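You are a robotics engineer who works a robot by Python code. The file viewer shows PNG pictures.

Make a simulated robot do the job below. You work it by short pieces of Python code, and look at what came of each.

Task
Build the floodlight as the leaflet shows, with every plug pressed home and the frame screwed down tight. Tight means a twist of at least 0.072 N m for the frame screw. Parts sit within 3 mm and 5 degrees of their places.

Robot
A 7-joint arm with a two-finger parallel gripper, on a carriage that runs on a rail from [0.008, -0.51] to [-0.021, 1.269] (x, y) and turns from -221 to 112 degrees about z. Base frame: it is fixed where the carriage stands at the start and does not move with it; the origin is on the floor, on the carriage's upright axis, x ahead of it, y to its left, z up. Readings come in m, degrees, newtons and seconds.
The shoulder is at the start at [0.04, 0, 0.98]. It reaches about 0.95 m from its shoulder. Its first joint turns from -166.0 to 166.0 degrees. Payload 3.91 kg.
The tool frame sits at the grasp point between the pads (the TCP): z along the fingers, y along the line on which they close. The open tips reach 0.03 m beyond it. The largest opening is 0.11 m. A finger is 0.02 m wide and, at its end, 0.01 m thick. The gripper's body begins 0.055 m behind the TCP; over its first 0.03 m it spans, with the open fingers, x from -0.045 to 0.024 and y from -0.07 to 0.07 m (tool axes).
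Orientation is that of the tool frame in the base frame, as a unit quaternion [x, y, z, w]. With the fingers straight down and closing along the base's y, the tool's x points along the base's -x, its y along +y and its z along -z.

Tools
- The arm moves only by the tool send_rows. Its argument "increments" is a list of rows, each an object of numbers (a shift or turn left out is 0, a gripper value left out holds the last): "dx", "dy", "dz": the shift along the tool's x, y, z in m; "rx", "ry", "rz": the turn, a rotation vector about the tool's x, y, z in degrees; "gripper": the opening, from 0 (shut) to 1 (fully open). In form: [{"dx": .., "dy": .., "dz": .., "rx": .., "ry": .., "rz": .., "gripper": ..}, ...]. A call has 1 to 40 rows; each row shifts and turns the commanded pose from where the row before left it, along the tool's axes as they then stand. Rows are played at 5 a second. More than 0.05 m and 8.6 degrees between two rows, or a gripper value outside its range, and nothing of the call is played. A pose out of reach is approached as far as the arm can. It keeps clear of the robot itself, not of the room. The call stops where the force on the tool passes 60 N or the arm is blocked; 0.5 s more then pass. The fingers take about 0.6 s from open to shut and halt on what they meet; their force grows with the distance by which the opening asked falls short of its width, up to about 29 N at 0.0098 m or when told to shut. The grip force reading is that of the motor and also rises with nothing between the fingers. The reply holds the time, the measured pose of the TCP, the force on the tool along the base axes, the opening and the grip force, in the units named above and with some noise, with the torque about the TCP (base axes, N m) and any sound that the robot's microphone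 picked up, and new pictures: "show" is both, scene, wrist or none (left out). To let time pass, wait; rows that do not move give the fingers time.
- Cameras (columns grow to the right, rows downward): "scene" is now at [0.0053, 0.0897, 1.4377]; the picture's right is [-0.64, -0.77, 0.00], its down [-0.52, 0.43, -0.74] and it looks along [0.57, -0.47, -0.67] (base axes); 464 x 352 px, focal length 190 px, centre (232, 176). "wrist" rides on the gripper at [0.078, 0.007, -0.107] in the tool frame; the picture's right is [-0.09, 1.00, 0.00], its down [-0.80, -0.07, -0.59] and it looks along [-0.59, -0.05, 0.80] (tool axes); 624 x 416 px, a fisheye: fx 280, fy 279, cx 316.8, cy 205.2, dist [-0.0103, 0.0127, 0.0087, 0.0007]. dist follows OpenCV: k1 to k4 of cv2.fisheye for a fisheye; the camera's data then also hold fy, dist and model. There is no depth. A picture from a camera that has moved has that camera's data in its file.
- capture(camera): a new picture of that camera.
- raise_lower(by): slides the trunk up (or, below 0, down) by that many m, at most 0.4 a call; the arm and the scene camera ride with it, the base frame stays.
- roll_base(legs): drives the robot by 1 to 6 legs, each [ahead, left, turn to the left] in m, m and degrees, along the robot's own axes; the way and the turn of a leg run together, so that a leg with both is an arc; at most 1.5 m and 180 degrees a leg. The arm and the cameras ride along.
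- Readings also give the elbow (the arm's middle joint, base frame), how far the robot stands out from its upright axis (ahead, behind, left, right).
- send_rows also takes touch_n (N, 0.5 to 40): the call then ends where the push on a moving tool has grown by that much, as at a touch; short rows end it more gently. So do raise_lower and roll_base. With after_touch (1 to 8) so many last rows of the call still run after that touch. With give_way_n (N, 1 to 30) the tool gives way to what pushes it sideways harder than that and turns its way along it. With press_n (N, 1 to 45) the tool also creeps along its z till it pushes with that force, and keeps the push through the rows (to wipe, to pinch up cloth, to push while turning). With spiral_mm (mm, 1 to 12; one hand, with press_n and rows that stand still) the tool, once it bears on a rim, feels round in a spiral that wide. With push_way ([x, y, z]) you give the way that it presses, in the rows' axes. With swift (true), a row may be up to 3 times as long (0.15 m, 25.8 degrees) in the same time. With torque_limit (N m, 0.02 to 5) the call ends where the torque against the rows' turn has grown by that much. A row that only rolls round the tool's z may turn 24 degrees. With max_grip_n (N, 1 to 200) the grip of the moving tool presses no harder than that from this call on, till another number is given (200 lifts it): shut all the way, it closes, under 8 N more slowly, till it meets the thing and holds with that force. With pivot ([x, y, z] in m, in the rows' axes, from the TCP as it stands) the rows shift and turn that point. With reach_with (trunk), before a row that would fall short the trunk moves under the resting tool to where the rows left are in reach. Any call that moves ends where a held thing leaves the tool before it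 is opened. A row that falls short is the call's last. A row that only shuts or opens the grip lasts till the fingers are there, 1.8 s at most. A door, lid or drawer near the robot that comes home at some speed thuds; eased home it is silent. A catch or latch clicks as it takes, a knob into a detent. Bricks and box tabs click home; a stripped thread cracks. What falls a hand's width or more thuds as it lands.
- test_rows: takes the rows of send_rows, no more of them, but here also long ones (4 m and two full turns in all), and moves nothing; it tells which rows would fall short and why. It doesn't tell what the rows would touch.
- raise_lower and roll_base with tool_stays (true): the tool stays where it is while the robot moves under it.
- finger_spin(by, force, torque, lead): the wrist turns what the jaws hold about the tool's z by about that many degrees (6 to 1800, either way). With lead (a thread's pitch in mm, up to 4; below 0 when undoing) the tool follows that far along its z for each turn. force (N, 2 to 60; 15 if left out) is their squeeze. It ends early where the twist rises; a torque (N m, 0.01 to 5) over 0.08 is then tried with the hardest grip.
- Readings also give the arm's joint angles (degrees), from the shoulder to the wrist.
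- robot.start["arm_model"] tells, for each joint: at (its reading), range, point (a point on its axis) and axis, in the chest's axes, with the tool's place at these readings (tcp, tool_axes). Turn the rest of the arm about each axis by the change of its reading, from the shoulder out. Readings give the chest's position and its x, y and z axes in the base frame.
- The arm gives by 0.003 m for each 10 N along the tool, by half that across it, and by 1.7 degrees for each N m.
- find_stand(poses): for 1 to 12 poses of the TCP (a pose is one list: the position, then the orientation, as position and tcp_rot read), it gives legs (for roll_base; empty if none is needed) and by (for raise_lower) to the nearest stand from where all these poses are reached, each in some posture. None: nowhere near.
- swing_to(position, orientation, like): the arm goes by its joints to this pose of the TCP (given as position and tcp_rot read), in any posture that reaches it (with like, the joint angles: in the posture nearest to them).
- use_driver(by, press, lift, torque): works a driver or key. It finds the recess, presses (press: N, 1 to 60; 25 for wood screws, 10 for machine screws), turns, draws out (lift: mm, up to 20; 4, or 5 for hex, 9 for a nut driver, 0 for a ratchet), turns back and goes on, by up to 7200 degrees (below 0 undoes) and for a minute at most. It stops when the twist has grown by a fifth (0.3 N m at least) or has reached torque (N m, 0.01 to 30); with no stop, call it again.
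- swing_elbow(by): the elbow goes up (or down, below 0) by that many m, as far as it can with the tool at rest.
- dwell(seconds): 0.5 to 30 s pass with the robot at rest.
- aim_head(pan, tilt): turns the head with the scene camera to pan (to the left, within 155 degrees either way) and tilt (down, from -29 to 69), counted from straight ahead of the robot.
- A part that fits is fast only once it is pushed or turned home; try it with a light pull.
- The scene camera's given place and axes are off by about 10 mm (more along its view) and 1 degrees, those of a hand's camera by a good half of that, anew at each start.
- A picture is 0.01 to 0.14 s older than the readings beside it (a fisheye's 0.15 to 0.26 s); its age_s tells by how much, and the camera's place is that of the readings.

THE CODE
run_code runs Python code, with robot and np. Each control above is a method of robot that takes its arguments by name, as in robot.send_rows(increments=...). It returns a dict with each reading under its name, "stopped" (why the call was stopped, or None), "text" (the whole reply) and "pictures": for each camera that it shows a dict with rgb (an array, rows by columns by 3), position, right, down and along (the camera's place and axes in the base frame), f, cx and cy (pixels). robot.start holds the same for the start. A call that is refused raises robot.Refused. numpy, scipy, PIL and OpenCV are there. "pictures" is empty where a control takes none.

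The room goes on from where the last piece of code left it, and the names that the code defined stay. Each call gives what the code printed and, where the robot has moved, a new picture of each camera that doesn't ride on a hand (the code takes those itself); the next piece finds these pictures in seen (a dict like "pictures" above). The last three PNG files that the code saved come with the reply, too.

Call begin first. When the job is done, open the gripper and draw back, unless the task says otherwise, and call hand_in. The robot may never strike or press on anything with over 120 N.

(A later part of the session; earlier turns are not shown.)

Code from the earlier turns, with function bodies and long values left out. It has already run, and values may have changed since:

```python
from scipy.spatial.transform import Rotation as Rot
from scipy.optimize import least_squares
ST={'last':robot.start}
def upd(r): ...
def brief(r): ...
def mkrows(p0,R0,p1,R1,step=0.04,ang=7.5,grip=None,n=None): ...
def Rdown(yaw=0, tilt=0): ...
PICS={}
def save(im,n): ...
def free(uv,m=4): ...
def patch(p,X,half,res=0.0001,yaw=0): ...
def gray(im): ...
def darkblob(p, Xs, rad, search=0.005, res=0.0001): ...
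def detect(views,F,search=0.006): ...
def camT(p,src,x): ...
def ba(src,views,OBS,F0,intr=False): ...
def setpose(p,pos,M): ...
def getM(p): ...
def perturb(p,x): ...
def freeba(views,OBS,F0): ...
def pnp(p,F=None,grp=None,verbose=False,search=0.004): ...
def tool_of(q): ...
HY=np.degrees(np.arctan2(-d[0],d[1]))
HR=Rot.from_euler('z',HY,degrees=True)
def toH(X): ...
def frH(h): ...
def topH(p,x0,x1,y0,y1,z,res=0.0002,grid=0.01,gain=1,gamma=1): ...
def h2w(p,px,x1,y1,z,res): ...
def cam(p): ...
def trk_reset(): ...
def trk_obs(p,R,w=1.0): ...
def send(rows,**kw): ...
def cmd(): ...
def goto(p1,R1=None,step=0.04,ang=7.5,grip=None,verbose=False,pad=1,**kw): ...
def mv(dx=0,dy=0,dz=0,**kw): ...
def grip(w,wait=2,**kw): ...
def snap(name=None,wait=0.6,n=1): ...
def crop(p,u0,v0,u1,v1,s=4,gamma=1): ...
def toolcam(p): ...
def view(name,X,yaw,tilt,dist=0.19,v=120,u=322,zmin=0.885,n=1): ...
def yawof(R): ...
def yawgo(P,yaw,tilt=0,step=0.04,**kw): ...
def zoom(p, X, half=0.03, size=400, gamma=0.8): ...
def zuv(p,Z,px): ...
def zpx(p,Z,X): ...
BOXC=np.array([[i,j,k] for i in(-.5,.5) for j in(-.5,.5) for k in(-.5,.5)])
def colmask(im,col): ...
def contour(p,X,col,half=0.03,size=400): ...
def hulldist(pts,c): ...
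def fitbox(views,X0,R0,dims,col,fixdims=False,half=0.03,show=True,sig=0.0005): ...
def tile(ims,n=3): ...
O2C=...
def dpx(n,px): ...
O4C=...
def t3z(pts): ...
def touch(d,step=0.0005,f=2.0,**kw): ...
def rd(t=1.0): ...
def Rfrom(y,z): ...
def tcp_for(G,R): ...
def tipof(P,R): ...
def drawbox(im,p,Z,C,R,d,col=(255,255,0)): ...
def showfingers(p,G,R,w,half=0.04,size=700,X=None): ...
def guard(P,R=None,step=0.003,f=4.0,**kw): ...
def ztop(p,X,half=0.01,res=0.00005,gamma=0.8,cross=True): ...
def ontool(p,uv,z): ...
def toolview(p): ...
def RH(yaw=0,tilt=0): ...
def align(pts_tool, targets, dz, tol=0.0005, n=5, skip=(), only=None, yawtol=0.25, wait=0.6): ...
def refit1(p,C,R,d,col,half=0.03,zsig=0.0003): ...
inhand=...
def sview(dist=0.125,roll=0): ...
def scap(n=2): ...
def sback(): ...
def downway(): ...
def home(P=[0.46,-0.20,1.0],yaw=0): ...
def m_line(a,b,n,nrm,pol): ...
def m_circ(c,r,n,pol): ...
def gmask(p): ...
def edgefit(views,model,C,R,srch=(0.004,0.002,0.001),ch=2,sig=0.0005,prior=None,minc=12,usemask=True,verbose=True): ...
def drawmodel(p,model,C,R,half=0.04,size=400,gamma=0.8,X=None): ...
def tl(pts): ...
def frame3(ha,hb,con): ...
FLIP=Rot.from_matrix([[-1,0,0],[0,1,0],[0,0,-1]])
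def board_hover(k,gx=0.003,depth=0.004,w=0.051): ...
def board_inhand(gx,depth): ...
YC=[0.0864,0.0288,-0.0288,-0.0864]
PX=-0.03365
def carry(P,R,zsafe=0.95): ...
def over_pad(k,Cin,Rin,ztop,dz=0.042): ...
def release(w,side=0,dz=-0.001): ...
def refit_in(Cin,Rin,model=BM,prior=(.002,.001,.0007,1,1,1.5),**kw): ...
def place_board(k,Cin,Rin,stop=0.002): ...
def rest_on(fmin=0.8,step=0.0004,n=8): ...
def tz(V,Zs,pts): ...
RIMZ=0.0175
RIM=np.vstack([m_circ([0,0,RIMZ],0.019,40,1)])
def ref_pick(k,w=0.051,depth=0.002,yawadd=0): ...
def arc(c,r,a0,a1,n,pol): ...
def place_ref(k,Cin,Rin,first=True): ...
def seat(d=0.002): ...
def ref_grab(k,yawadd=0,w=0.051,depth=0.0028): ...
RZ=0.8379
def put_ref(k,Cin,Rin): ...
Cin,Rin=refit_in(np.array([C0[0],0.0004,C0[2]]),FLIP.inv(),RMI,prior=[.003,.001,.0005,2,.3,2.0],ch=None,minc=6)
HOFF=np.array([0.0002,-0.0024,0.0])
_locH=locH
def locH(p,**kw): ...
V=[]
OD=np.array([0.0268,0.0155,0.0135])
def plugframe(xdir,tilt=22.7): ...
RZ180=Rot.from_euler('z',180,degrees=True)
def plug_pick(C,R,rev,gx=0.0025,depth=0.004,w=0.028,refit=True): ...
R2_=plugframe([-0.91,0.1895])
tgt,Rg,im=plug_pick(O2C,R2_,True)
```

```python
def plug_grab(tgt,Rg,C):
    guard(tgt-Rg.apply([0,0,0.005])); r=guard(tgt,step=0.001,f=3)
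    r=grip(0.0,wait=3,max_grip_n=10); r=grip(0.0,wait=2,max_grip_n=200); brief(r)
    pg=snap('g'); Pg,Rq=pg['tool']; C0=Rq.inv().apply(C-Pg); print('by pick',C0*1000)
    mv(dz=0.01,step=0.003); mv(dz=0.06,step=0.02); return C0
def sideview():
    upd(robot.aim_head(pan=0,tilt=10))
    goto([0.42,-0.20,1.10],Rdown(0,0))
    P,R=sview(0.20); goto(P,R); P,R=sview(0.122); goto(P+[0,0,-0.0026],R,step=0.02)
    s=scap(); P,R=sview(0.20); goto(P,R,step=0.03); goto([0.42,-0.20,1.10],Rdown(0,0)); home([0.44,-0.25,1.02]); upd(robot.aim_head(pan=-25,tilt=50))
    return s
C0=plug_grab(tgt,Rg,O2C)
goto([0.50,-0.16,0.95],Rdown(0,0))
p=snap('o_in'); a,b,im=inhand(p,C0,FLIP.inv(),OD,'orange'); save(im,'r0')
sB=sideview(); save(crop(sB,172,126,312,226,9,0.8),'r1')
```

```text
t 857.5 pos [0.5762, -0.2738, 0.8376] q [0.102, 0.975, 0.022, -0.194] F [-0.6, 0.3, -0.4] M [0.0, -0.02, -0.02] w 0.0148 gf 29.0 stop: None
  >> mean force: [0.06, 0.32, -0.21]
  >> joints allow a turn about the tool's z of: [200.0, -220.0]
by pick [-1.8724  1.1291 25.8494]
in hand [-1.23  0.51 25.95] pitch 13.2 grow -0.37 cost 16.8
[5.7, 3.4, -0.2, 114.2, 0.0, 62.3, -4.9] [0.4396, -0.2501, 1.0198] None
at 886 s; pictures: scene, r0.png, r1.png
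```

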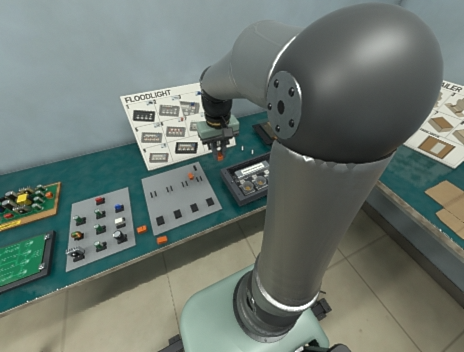

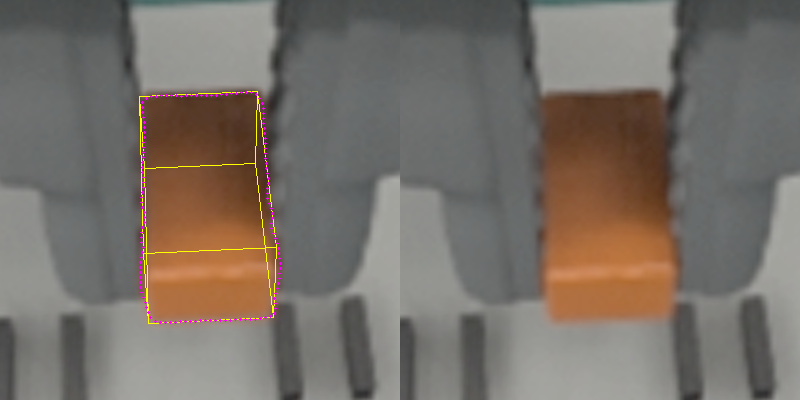

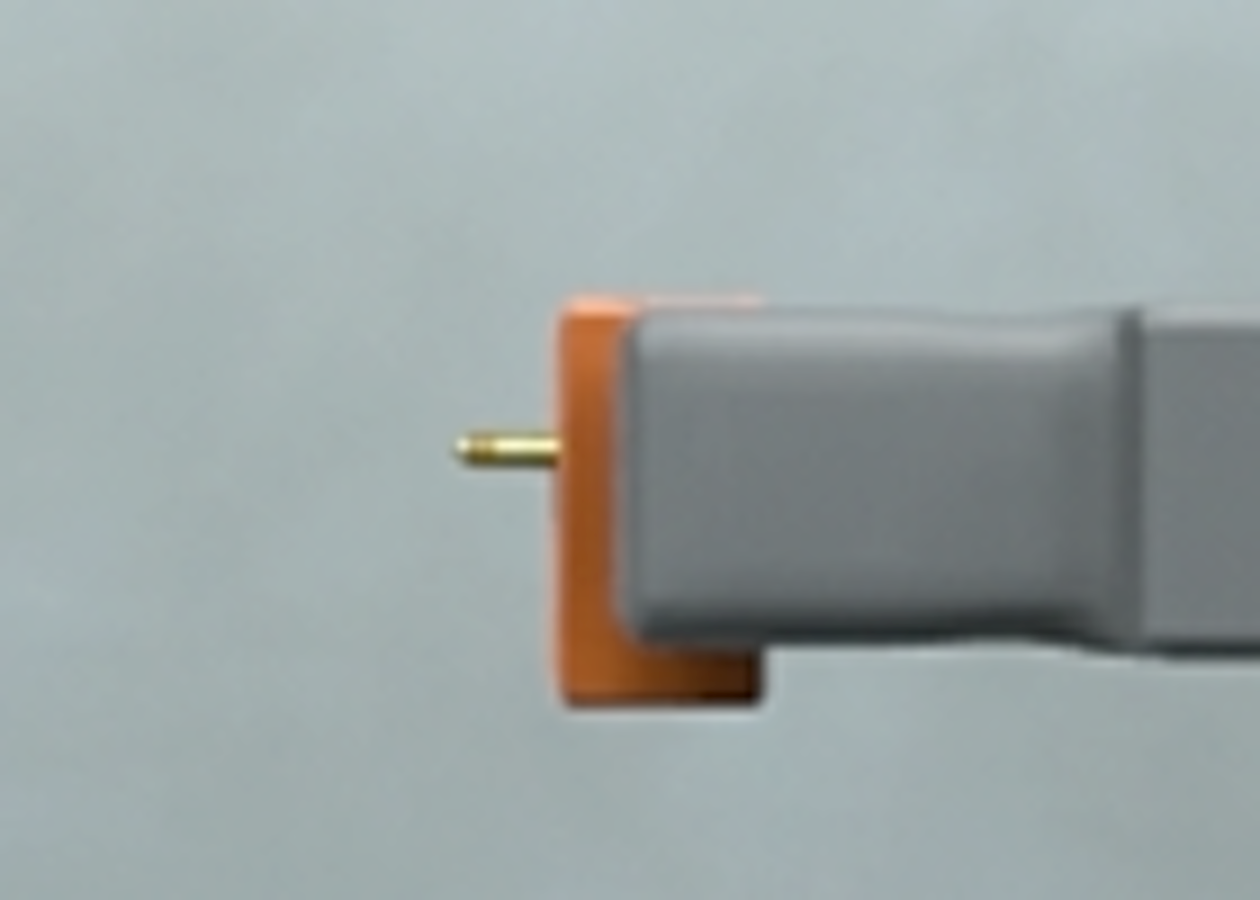

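```python
SZ=0.8355
def over_socket(k,px,pz,rev,pitch=0):
    s=-1 if rev else 1
    pts=np.array([[px,0.0005+s*0.0035,pz],[px,0.0005-s*0.0035,pz]]); T=frH([[0.00615,YC[k]+0.0035,SZ],[0.00615,YC[k]-0.0035,SZ]])
    R=RH(-180 if rev else 0,pitch); Pt=T.mean(0)-R.apply(pts.mean(0))-HOFF
    carry(Pt+[0,0,0.030],R,0.96)
    q,e=align(pts,T,0.030,tol=0.0008,skip=(k,),yawtol=0.5)
    r=guard(cmd()[0]-[0,0,0.027],step=0.002,f=3)
    if r['stopped']: return None
    q,e=align(pts,T,0.003,tol=0.0004,skip=(k,),n=6,yawtol=0.5)
    save(crop(q,200,40,440,220,5,0.7),'r0')
    return pts,T
def where(pts,T,skip=()):
    p=snap('h'); q=locH(p,skip=skip); P,R=q['tool']; d=(toH(P+R.apply(pts))-toH(T)).mean(0)*1000; print('offset mm',d.round(2)); return q,d
goto([0.44,-0.40,0.97],Rdown(-90,0))
pts,T=over_socket(3,0.0017,0.0404,True); print(ST['last']['joint angles'])
r=touch([0,0,-0.012],step=0.0005,f=5.0); brief(r)
q,d=where(pts,T,(3,))
```

```text
locH [0, 1, 2, 5, 7, 8] rms px 0.11 [-0.95  0.74  0.17] [-0.08 -0.    0.21]
  err mm [ 1.06  0.29 -1.03] yaw -0.36
locH [0, 1, 2, 5, 7, 8] rms px 0.10 [-0.67  1.57  0.  ] [-0.12  0.01  0.17]
  err mm [-0.31 -0.14  0.83] yaw 0.14
locH [0, 1, 2, 8] rms px 0.03 [-0.22  1.26 -0.33] [-0.02  0.01  0.15]
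  err mm [ 0.13 -1.31  0.43] yaw 0.16
locH [0, 1, 2, 8] rms px 0.04 [-0.15  1.21  0.36] [0.   0.03 0.13]
  err mm [-0.79 -0.83  0.33] yaw 0.15
locH [0, 1, 2, 8] rms px 0.05 [ 0.07  1.1  -0.46] [-0.03  0.01  0.12]
  err mm [0.15 0.89 0.43] yaw 0.16
locH [0, 1, 2, 8] rms px 0.05 [0.31 0.66 0.03] [-0.02  0.04  0.15]
  err mm [-0.32 -0.01  0.37] yaw 0.16
[19.1, 28.4, -24.2, 107.1, 15.3, 47.7, 127.3]
t 904.2 pos [0.4363, -0.5108, 0.8759] q [1.0, 0.026, 0.001, 0.0] F [1.2, -1.0, 1.1] M [0.0, -0.02, 0.02] w 0.0148 gf 28.8 stop: stopped in row 11: the force on the tool changed by as much as was asked; the commanded pose now lies on the row's line, as far along as the tool got
  >> joints allow a turn about the tool's z of: [80.0, -360.0]
  >> stopped in row 11: the force on the tool changed by as much as was asked; the commanded pose now lies on the row's line, as far along as the tool got
locH [0, 1, 2, 8] rms px 0.05 [-0.9   0.39 -0.1 ] [-0.05  0.02  0.17]
offset mm [ 0.15  0.07 -0.44]
at 905 s; pictures: scene, r0.png
```

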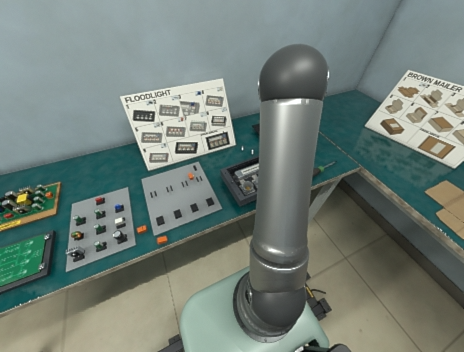

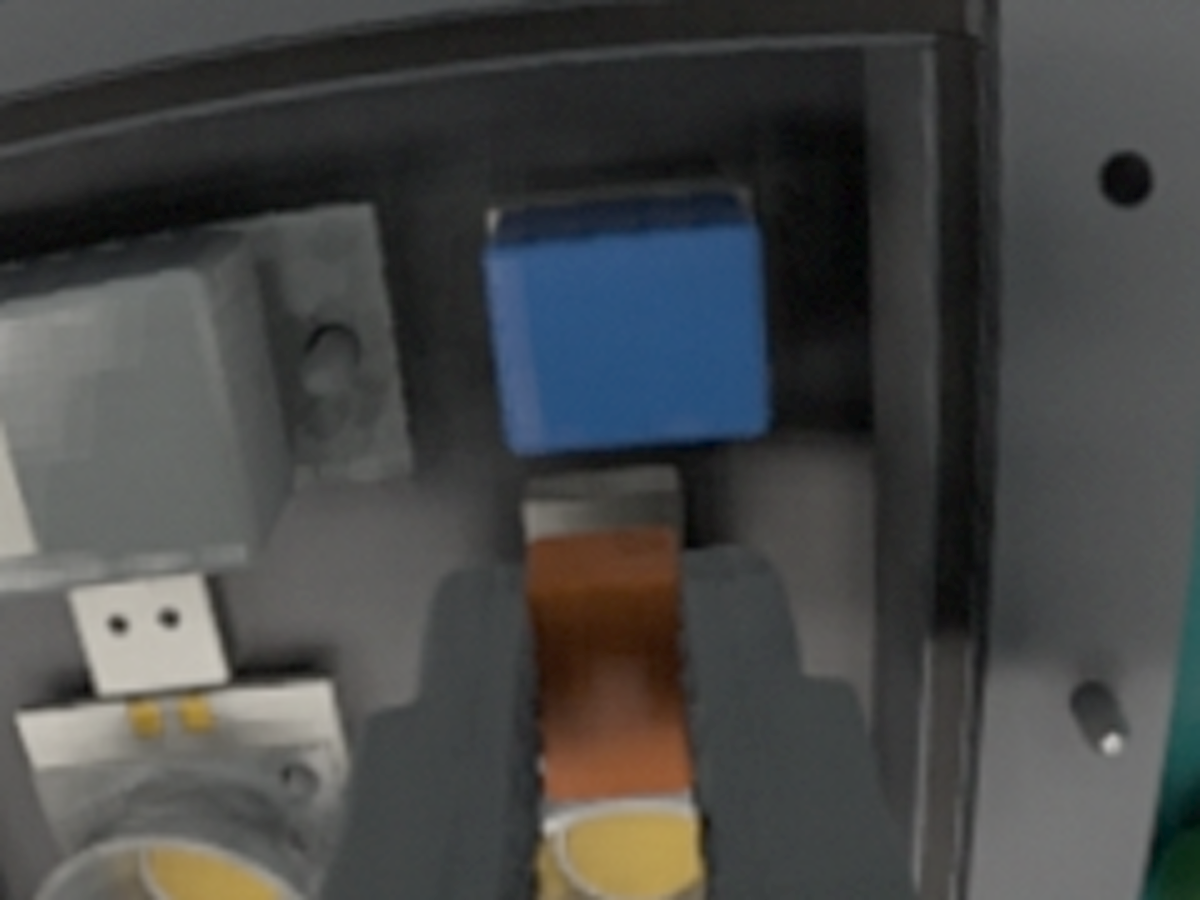

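```python
r=send([{}]*10,press_n=20,spiral_mm=2,push_way=downway()); brief(r); print(rd(0.6))
q,d=where(pts,T,(3,)); save(crop(q,200,40,440,220,5,0.7),'r0')
```

```text
t 908.1 pos [0.4369, -0.513, 0.8697] q [1.0, 0.028, -0.008, -0.003] F [-2.3, 2.1, 0.6] M [0.06, 0.04, 0.04] w 0.0148 gf 28.9 stop: stopped in row 10: it sank and bears again, or is held from two sides; the commanded pose is now the measured one
  >> mean force: [1.21, 1.08, 9.51]
  >> joints allow a turn about the tool's z of: [80.0, -360.0]
  >> the tool went since the first touch: [0.0009, -0.0005, -0.0051]
  >> heard: snap
  >> stopped in row 10: it sank and bears again, or is held from two sides; the commanded pose is now the measured one
(array([ 0.4369, -0.513 ,  0.8697]), array([-2.31,  1.33,  0.29]), array([0.05, 0.06, 0.02]))
locH [0, 1, 2, 8] rms px 0.06 [-0.45  1.31 -0.68] [-0.04  0.01  0.11]
offset mm [ 0.14 -0.46 -6.37]
at 909 s; pictures: scene, r0.png
```

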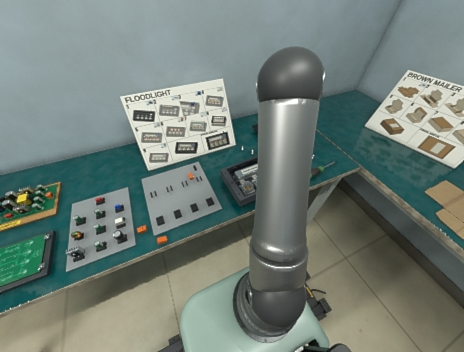

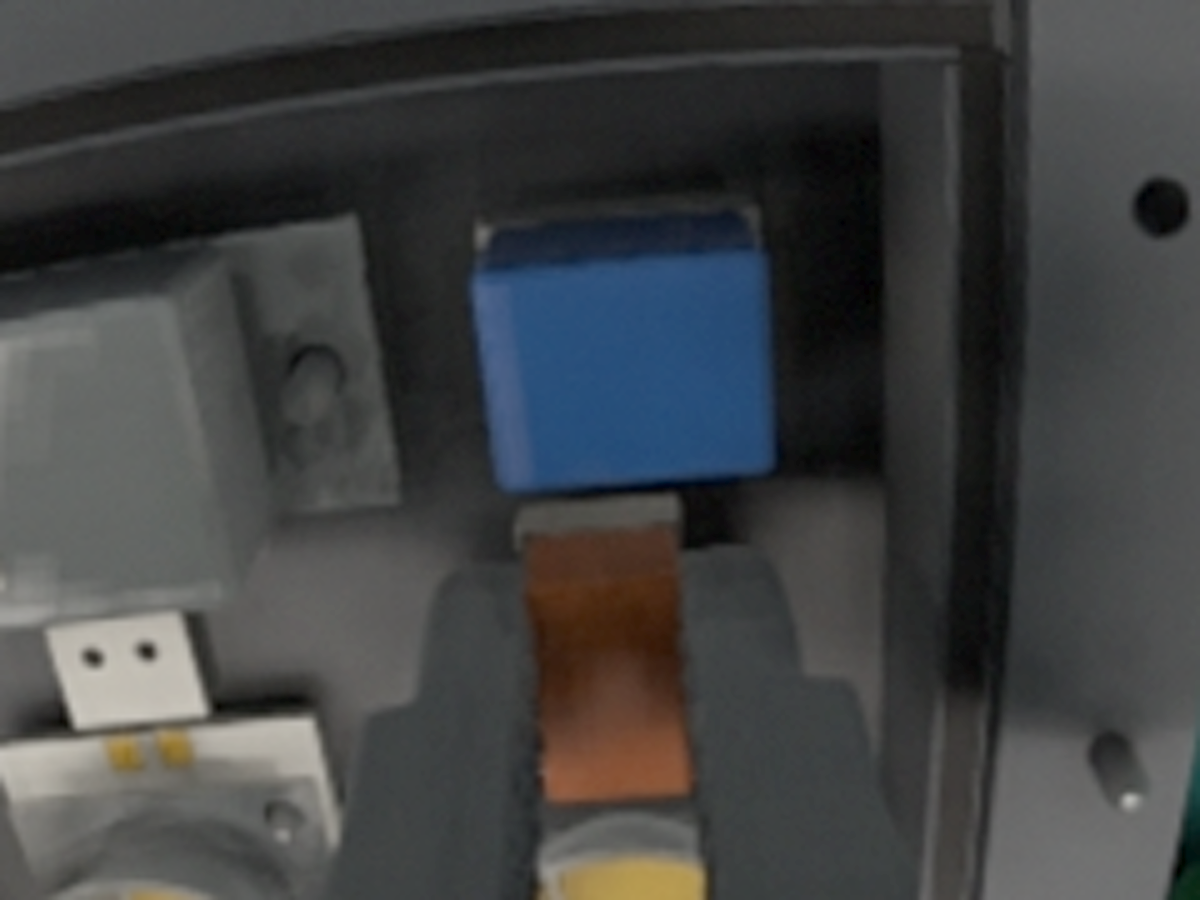

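```python
def finish_plug():
    mv(dz=0.0015); a=rd(0.8); print('pull',a)
    mv(dz=-0.0055,step=0.001); print('push',rd(0.6)); mv(dz=0.004,step=0.002)
    release(0.023,0,0.0)
finish_plug()
mv(dz=0.03); yawgo([0.44,-0.35,0.98],-60,0); home([0.40,-0.10,0.98],60)
R4_=plugframe([-0.0388,0.9179])
tgt,Rg,im=plug_pick(O4C,R4_,False); save(im,'r0'); print(ST['last']['joint angles'])
```

```text
pull (array([ 0.4368, -0.513 ,  0.8697]), array([ 0.23,  0.05, -0.43]), array([ 0.03, -0.01,  0.03]))
push (array([ 0.4367, -0.513 ,  0.8697]), array([-1.79,  1.47, 11.76]), array([0.04, 0.06, 0.05]))
t 914.9 pos [0.4368, -0.5131, 0.8698] q [1.0, 0.029, -0.005, -0.003] F [-0.5, 0.8, 0.0] M [0.01, 0.01, -0.04] w 0.0229 gf 0.0 stop: None
  >> mean force: [0.05, -0.1, -0.03]
  >> joints allow a turn about the tool's z of: [80.0, -360.0]
[-8.5, 3.0, 8.9, 121.6, -0.9, 55.5, -41.0] [0.3991, -0.0997, 0.981] None
refit shift [-0.71 -1.45 -0.1 ] rot [ 0.2 -0.1 -0. ] grow -0.15 cost 19.2
[-9.7, 9.8, 12.3, 141.1, 43.8, 28.1, -108.2]
at 929 s; pictures: scene, r0.png
```

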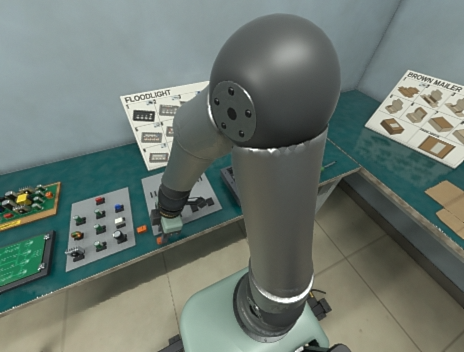

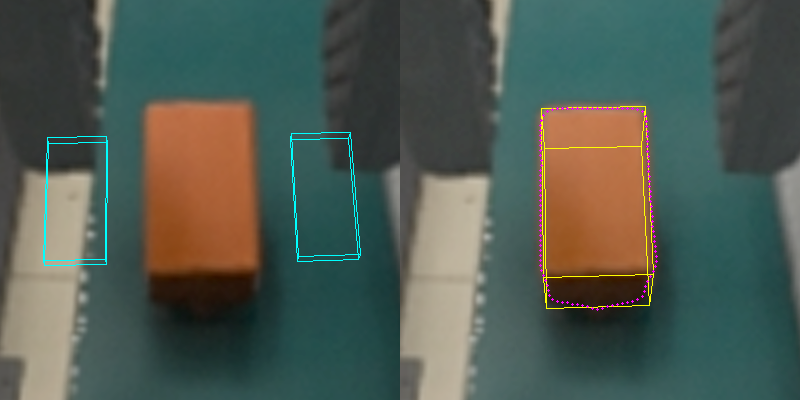

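```python
def inhand0(p,C,d=OD):
    tc=toolcam(p); im,Z,c=contour(tc,C,'orange',0.025); R=FLIP.inv()
    def res(x): return np.r_[hulldist(zpx(tc,Z,C+[x[0],x[1],0]+R.apply(BOXC*(d+x[2]))),c)*Z[3]/0.0006,x[2]/0.0005]
    s=least_squares(res,np.zeros(3),x_scale=0.001,loss='soft_l1'); a=C+[s.x[0],s.x[1],0]
    im=(255*(im/255.)**0.6).astype(np.uint8); im0=im.copy(); drawbox(im,tc,Z,a,R,d+s.x[2])
    print('in hand',(a*1000).round(2),'grow',round(s.x[2]*1000,2),'cost',round(s.cost,1))
    return a,np.hstack([im0,im])[::-1,::-1]
a,im=inhand0(PICS['o_in'],np.array([-0.00185,0.0005,0.0268])); im_ref=im
C0=plug_grab(tgt,Rg,O4C)
goto([0.45,-0.10,0.93],Rdown(0,0))
p=snap('o_in2'); a,im=inhand0(p,np.array([C0[0],0.0005,(C0[2]+0.0265)/2])); save(np.vstack([im_ref,im]),'r1')
pts,T=over_socket(0,a[0]-0.0035,a[2]+0.0136,False)
r=touch([0,0,-0.012],step=0.0005,f=5.0); brief(r)
q,d=where(pts,T,(0,))
```

```text
in hand [-1.35  0.45 26.8 ] grow -0.63 cost 24.6
t 934.9 pos [0.3241, -0.0073, 0.8372] q [0.707, -0.679, -0.142, -0.136] F [-0.1, 0.2, 0.7] M [0.02, 0.0, 0.02] w 0.0148 gf 29.3 stop: None
  >> mean force: [0.39, 0.12, 0.01]
  >> joints allow a turn about the tool's z of: [300.0, -170.0]
by pick [ 1.8551 -0.6266 26.3878]
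in hand [ 3.67  0.59 26.44] grow -0.79 cost 32.0
locH [1, 2, 5, 6, 7, 8] rms px 0.05 [ 0.37 -1.06 -0.33] [ 0.03 -0.08  0.1 ]
  err mm [ 0.8   1.81 -0.4 ] yaw -0.02
locH [1, 2, 5, 6, 7, 8] rms px 0.05 [ 0.35 -0.54 -0.37] [ 0.01 -0.09  0.12]
  err mm [-0.28 -0.41  0.64] yaw -0.02
locH [1, 2, 6] rms px 0.04 [ 0.13 -0.87 -0.21] [-0.02 -0.01  0.1 ]
  err mm [ 0.94 -0.3   1.43] yaw -0.03
locH [1, 2, 6] rms px 0.03 [ 0.09 -1.11 -0.23] [-0.01 -0.    0.13]
  err mm [ 0.01  0.23 -0.14] yaw -0.0
t 953.6 pos [0.4264, -0.3378, 0.876] q [-0.027, 1.0, 0.002, -0.001] F [-1.0, 0.4, 0.7] M [0.02, 0.08, 0.03] w 0.0148 gf 28.9 stop: stopped in row 6: the force on the tool changed by as much as was asked; the commanded pose now lies on the row's line, as far along as the tool got
  >> joints allow a turn about the tool's z of: [250.0, -210.0]
  >> stopped in row 6: the force on the tool changed by as much as was asked; the commanded pose now lies on the row's line, as far along as the tool got
locH [1, 2, 6] rms px 0.04 [ 0.36 -1.11  0.75] [-0.04 -0.06  0.03]
offset mm [-0.37  0.43  1.48]
at 954 s; pictures: scene, r1.png, r0.png
```

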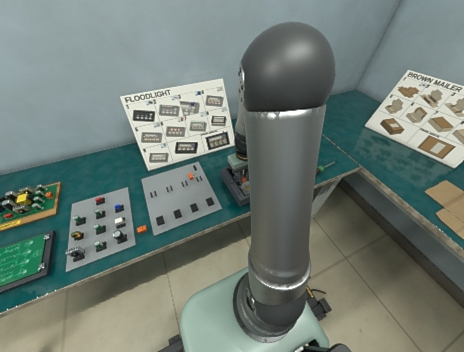

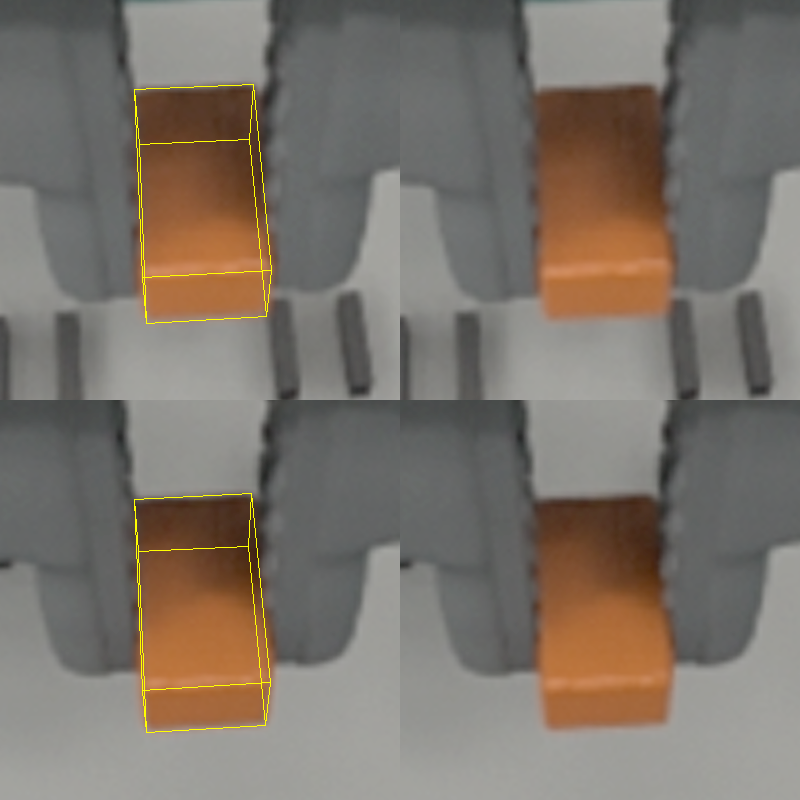

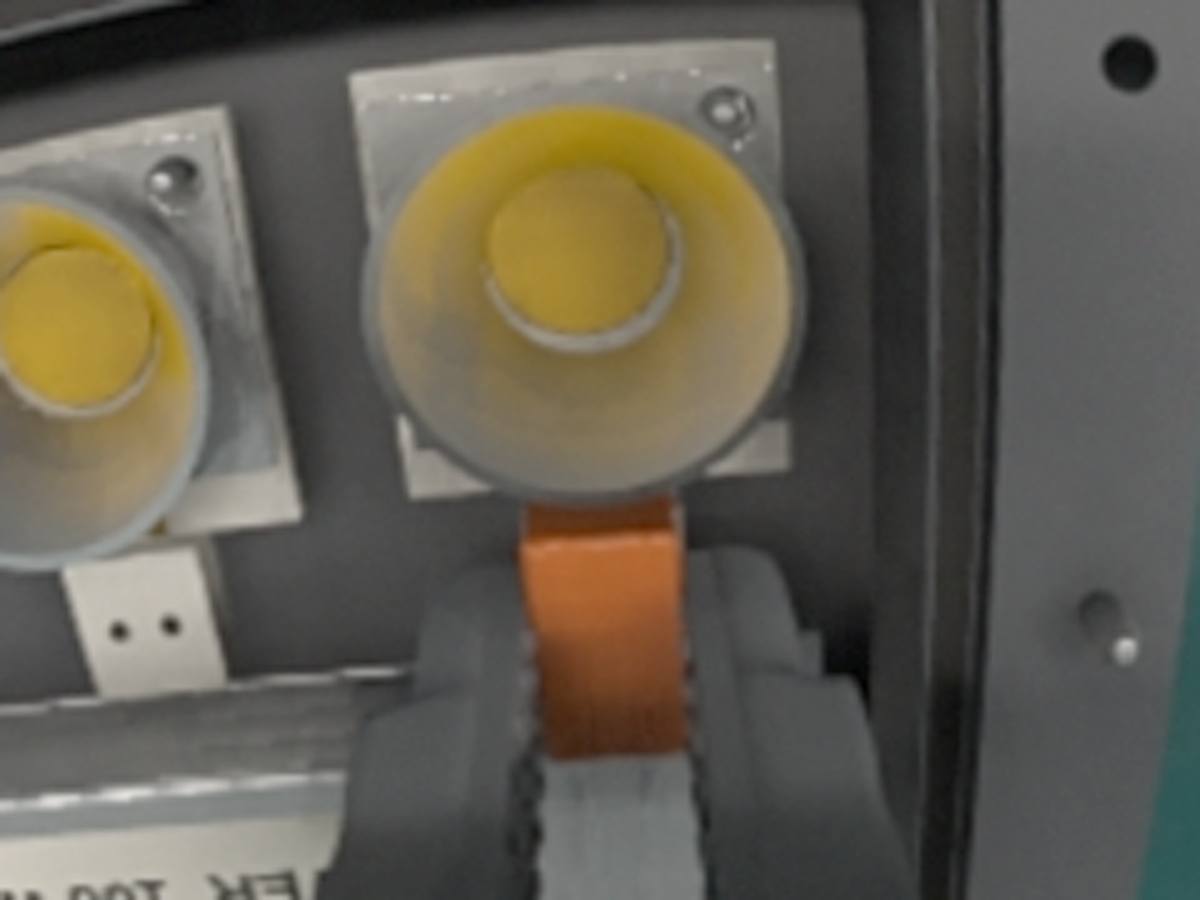

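```python
r=send([{}]*10,press_n=20,spiral_mm=2,push_way=downway()); brief(r); print(rd(0.6))
q,d=where(pts,T,(0,)); save(crop(q,200,40,440,220,5,0.7),'r0')
def pulltest():
    up=0
    for i in range(4):
        mv(dz=0.001); up+=0.001; a=rd(0.6); print('pull',a)
        if a[1][2]<-2: break
    mv(dz=-up-0.004,step=0.001); print('push',rd(0.6)); mv(dz=0.004,step=0.002)
if 'snap' in r['text']: pulltest()
```

```text
t 957.2 pos [0.4257, -0.3387, 0.8701] q [-0.031, 0.999, 0.004, 0.011] F [-3.0, 0.8, 0.6] M [-0.01, 0.11, 0.02] w 0.0148 gf 29.4 stop: stopped in row 10: it sank and bears again, or is held from two sides; the commanded pose is now the measured one
  >> mean force: [-2.39, -0.41, 9.63]
  >> joints allow a turn about the tool's z of: [250.0, -210.0]
  >> the tool went since the first touch: [-0.001, -0.0007, -0.0059]
  >> heard: snap
  >> stopped in row 10: it sank and bears again, or is held from two sides; the commanded pose is now the measured one
(array([ 0.4257, -0.3387,  0.8701]), array([-2.89,  0.8 ,  0.31]), array([-0.01,  0.13,  0.  ]))
locH [1, 2, 6] rms px 0.03 [ 0.13 -1.27 -0.62] [-0.03  0.    0.27]
offset mm [-0.56  0.15 -5.67]
pull (array([ 0.4257, -0.3387,  0.8701]), array([-2.29,  1.07,  0.61]), array([0.03, 0.14, 0.01]))
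pull (array([ 0.4257, -0.3387,  0.8702]), array([-2.51,  0.32, -2.06]), array([0.01, 0.09, 0.01]))
push (array([ 0.4257, -0.3387,  0.8701]), array([-4.56,  1.66, 11.24]), array([0.04, 0.14, 0.  ]))
at 963 s; pictures: scene, r0.png
```

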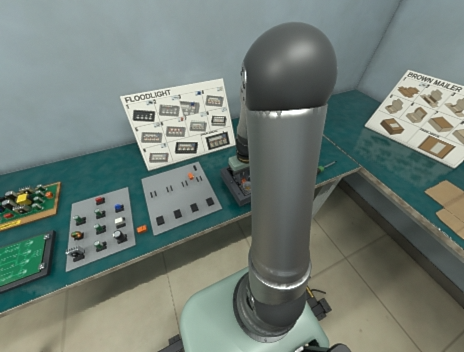

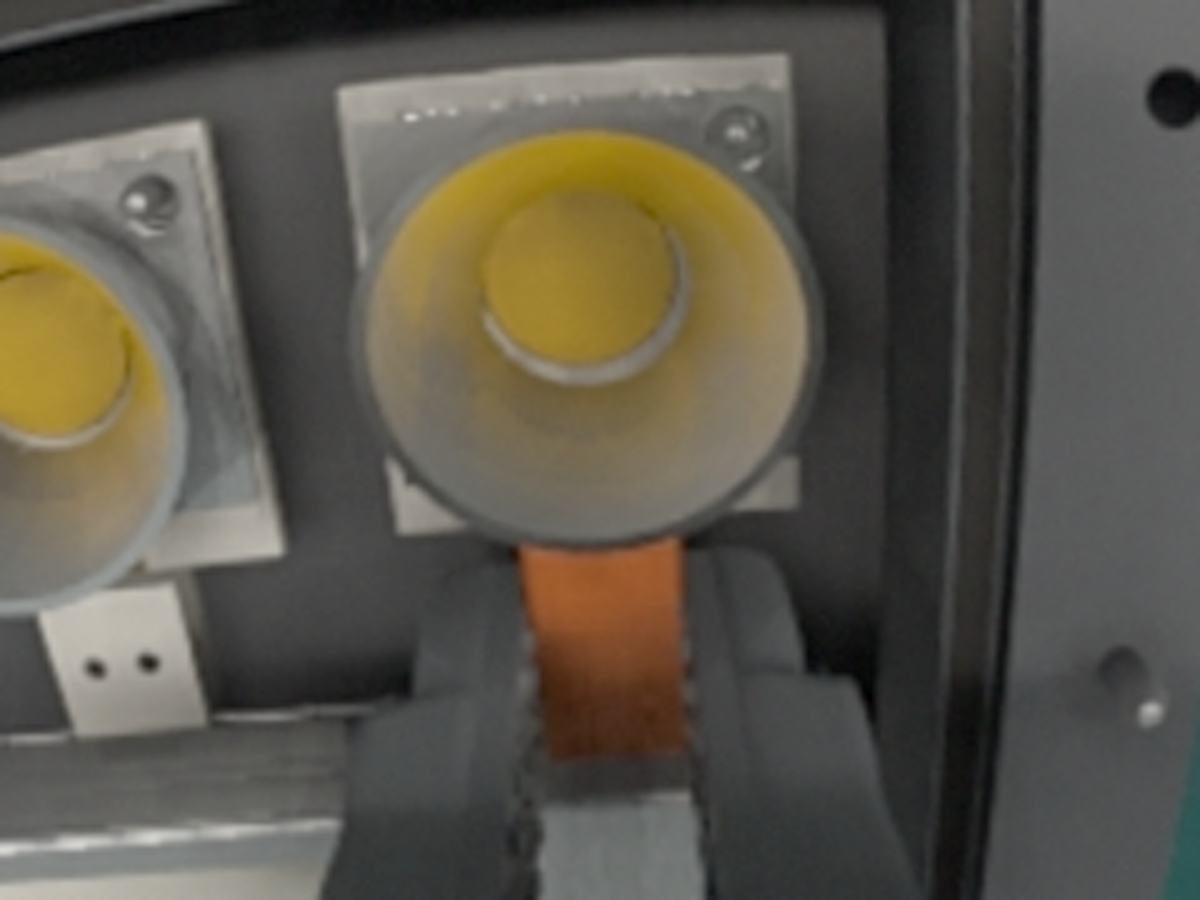

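```python
release(0.023,0,0.0)
mv(dz=0.03); grip(0.06,wait=0); goto([0.48,-0.22,0.96],Rdown(0,0))
X=np.array([0.551,-0.159,0.8125])
V=[view('k',X,yaw,tilt,0.19,zmin=0.89) for yaw,tilt in [(0,10),(-89,-8),(-89,22)]]
Rside=Rot.from_euler('z',1,degrees=True)*Rot.from_euler('x',-90,degrees=True)
C1,R1,_,ims=fitbox(V,X,Rside,OD,'orange',fixdims=True); save(tile(ims),'r0')
```

```text
t 965.0 pos [0.4257, -0.3387, 0.8702] q [-0.031, 0.999, 0.004, 0.011] F [0.3, -0.2, 0.0] M [-0.02, 0.02, -0.03] w 0.023 gf 0.1 stop: None
  >> mean force: [-0.34, 0.04, -0.29]
  >> joints allow a turn about the tool's z of: [250.0, -210.0]
C [ 0.5512 -0.16    0.8132] dims [26.8 15.5 13.5] cost 33.2
[[ 0.9998 -0.0044 -0.0194]
 [ 0.0195  0.0072  0.9998]
 [-0.0043 -1.      0.0072]]
at 979 s; pictures: scene, r0.png
```

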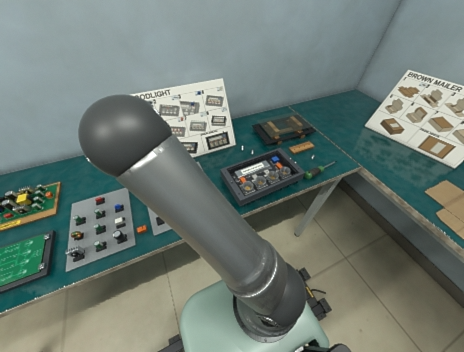

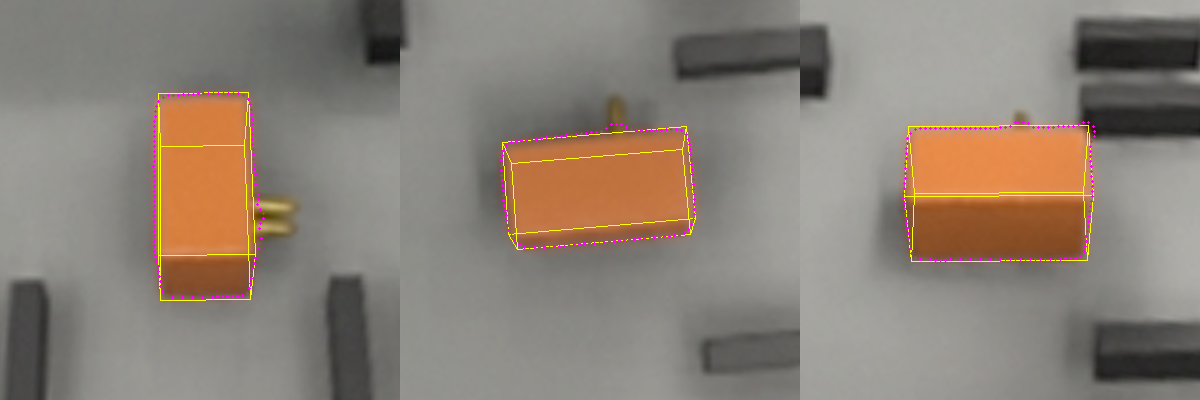

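```python
def Rz(a): return Rot.from_euler('z',a,degrees=True)
def tilt_pick(C,yaw,zc,w=0.035,ahead=0.004,up=0.0017):
    Rg=Rdown(yaw,45); G=np.array([C[0],C[1],zc])+Rz(yaw).apply([ahead,0,up])
    P=tcp_for(G,Rg)
    grip(w,wait=0); goto(P+[0,0,0.06],Rg); goto(P+[0,0,0.02],Rg,step=0.015); print(ST['last']['joint angles'],ST['last']['elbow'])
    p=snap('pre'); im,Z=showfingers(p,G,Rg,w,0.04,600)
    return P,Rg,G,im,p,Z
P,Rg,G,im,p,Z=tilt_pick(C1,-88.9,0.8127); drawbox(im,p,Z,C1,R1,OD); save(im,'r0')
print(robot.test_rows(increments=mkrows(*cmd(),tcp_for([0.49,-0.07,0.85],Rdown(-88.9,-45)),Rdown(-88.9,-45)))['text'])
```

```text
[-52.8, 50.4, -44.1, 96.5, -12.1, 58.4, 114.5] [0.247, 0.0149, 1.2027]
every row is in reach
at 982 s; pictures: scene, r0.png
```

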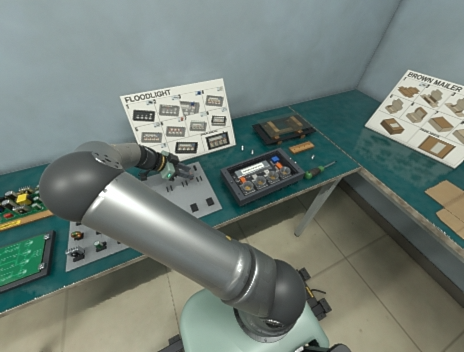

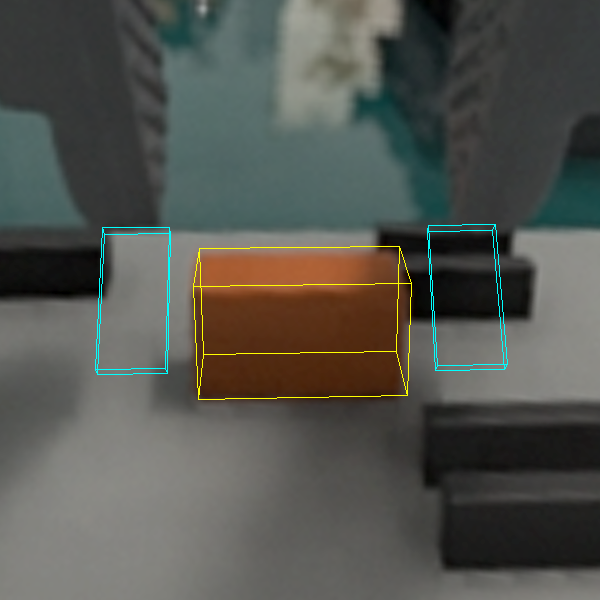

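```python
def tilt_grab(P):
    guard(P+[0,0,0.004],step=0.002); guard(P,step=0.0008,f=3)
    r=grip(0.0,wait=3,max_grip_n=10); r=grip(0.0,wait=1,max_grip_n=18); brief(r)
    mv(dz=0.01,step=0.003); mv(dz=0.04,step=0.015)
def tilt_put(X,yaw,zc,ahead=0.004,up=0.0017,w=0.036):
    # the tip's offset (ahead, up) from the plug's middle turns with it into (ahead=up, down=ahead)
    R=Rdown(yaw,-45); G=np.array([X[0],X[1],zc])+Rz(yaw).apply([up,0,-ahead]); P=tcp_for(G,R)
    goto(P+[0,0,0.045],R,step=0.02,ang=6); print(ST['last']['joint angles'],ST['last']['elbow'])
    guard(P+[0,0,0.004],step=0.002); r=touch([0,0,-0.008],step=0.0004,f=2.5); print('touch at',(np.array(r['position'])-P)*1000,r['stopped'])
    send([{'gripper':a/0.11} for a in (w-0.004,w-0.004,w,w)]); mv(dz=0.04,step=0.01)
tilt_grab(P)
X=np.array([0.465,-0.07])
tilt_put(X,-88.9,0.805+0.0136)
goto([0.47,-0.10,0.93],Rdown(-40,0),grip=0.55)
Xc=np.r_[X,0.8174]
V=[view('k',Xc,yaw,tilt,0.19,zmin=0.89) for yaw,tilt in [(-89,20),(0,15),(0,-12),(80,20)]]
C1,R1,_,ims=fitbox(V,Xc,plugframe([-1,0]),OD,'orange',fixdims=True); save(tile(ims,4),'r0')
```

```text
t 987.9 pos [0.5491, -0.1417, 0.8353] q [0.647, 0.66, -0.269, 0.273] F [0.0, 0.0, -0.1] M [-0.02, 0.03, 0.01] w 0.0261 gf 16.4 stop: None
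  >> mean force: [0.3, 0.24, 0.39]
  >> joints allow a turn about the tool's z of: [110.0, -320.0]
[-3.1, 25.4, -8.3, 122.0, 61.9, 58.1, 39.0] [0.242, -0.2087, 1.3065]
touch at [-1.14    0.7224  0.1868] stopped in row 11: the force on the tool changed by as much as was asked; the commanded pose now lies on the row's line, as far along as the tool got
C [ 0.4629 -0.0692  0.815 ] dims [26.8 15.5 13.5] cost 35.3
[[-0.9209 -0.001   0.3898]
 [-0.0004 -1.     -0.0035]
 [ 0.3898 -0.0034  0.9209]]
at 1018 s; pictures: scene, r0.png
```

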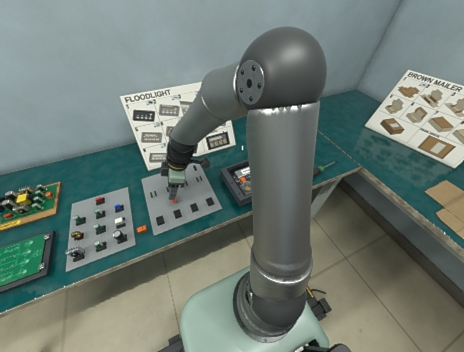

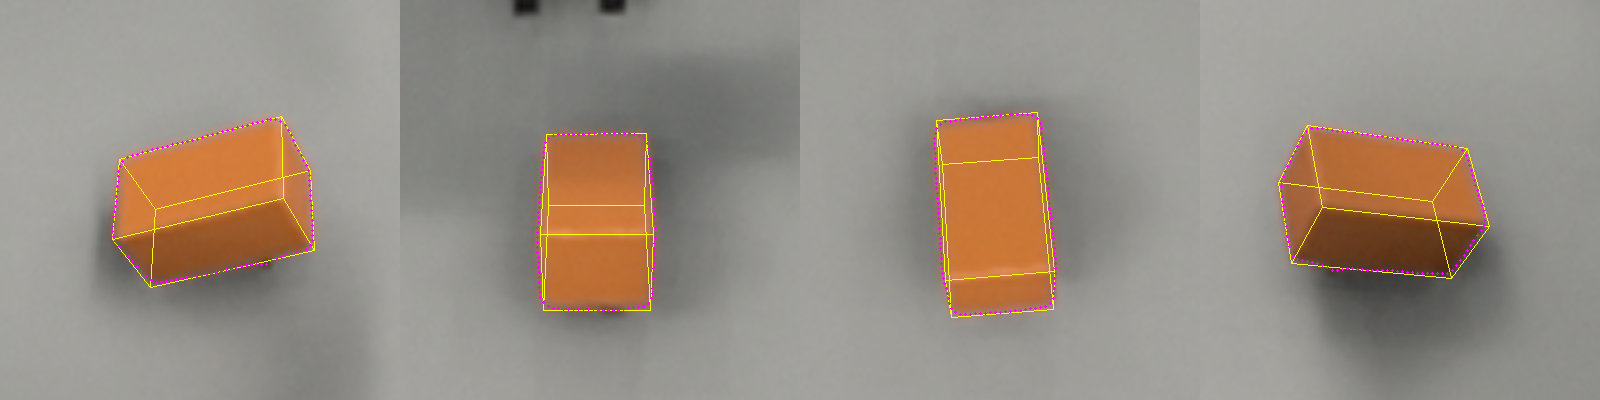

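```python
home([0.47,-0.10,0.96],0)
Rp=plugframe([-1,0.0]); Cp=C1+[0,0,0.0006]
tgt,Rg,im=plug_pick(Cp,Rp,True); save(im,'r2')
C0=plug_grab(tgt,Rg,Cp)
goto([0.47,-0.12,0.93],Rdown(0,0))
p=snap('o_in3'); a,im=inhand0(p,np.array([C0[0],0.0005,(C0[2]+0.0265)/2])); save(np.vstack([im_ref,im]),'r1')
goto([0.45,-0.35,0.97],Rdown(-90,0))
pts,T=over_socket(2,a[0]-0.0005+0.0035,a[2]+0.0136,True)
r=touch([0,0,-0.012],step=0.0005,f=5.0); brief(r)
q,d=where(pts,T,(2,))
```

```text
[-11.9, 13.6, 2.6, 111.4, -0.7, 55.2, 16.0] [0.4705, -0.0997, 0.9605] None
refit shift [-0.72 -1.15 -0.07] rot [-0.2 -0.2  0. ] grow 0.02 cost 11.9
t 1030.5 pos [0.4692, -0.07, 0.8407] q [0.0, 0.98, 0.001, -0.197] F [-0.4, -0.5, 1.0] M [0.0, 0.01, 0.01] w 0.0148 gf 29.1 stop: None
  >> mean force: [-0.07, -0.02, 0.24]
  >> joints allow a turn about the tool's z of: [210.0, -250.0]
by pick [-3.467   0.6069 26.3339]
in hand [-2.75  0.46 26.42] grow -0.65 cost 24.2
locH [1, 5, 7, 8] rms px 0.07 [0.2  1.23 0.2 ] [0.   0.05 0.35]
  err mm [-1.07  0.04 -0.67] yaw -0.49
locH [1, 5, 7, 8] rms px 0.05 [0.51 1.12 0.03] [-0.05  0.08  0.29]
  err mm [-0.22 -0.37  0.24] yaw 0.01
locH [1, 7, 8] rms px 0.06 [0.05 1.8  0.07] [-0.04  0.05  0.28]
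  err mm [ 0.04 -1.45 -0.15] yaw -0.01
locH [1, 7, 8] rms px 0.05 [0.1  0.41 0.06] [-0.02  0.02  0.24]
  err mm [ 0.14  0.16 -0.26] yaw 0.01
t 1052.1 pos [0.4329, -0.4545, 0.8744] q [1.0, 0.028, 0.0, -0.001] F [0.2, 0.1, 0.0] M [0.04, -0.02, 0.03] w 0.0148 gf 28.5 stop: stopped in row 12: the force on the tool changed by as much as was asked; the commanded pose now lies on the row's line, as far along as the tool got
  >> joints allow a turn about the tool's z of: [80.0, -360.0]
  >> stopped in row 12: the force on the tool changed by as much as was asked; the commanded pose now lies on the row's line, as far along as the tool got
locH [1, 7, 8] rms px 0.03 [ 0.29  1.26 -0.  ] [-0.06  0.06  0.23]
offset mm [-0.14 -0.   -1.07]
at 1053 s; pictures: scene, r2.png, r1.png, r0.png
```

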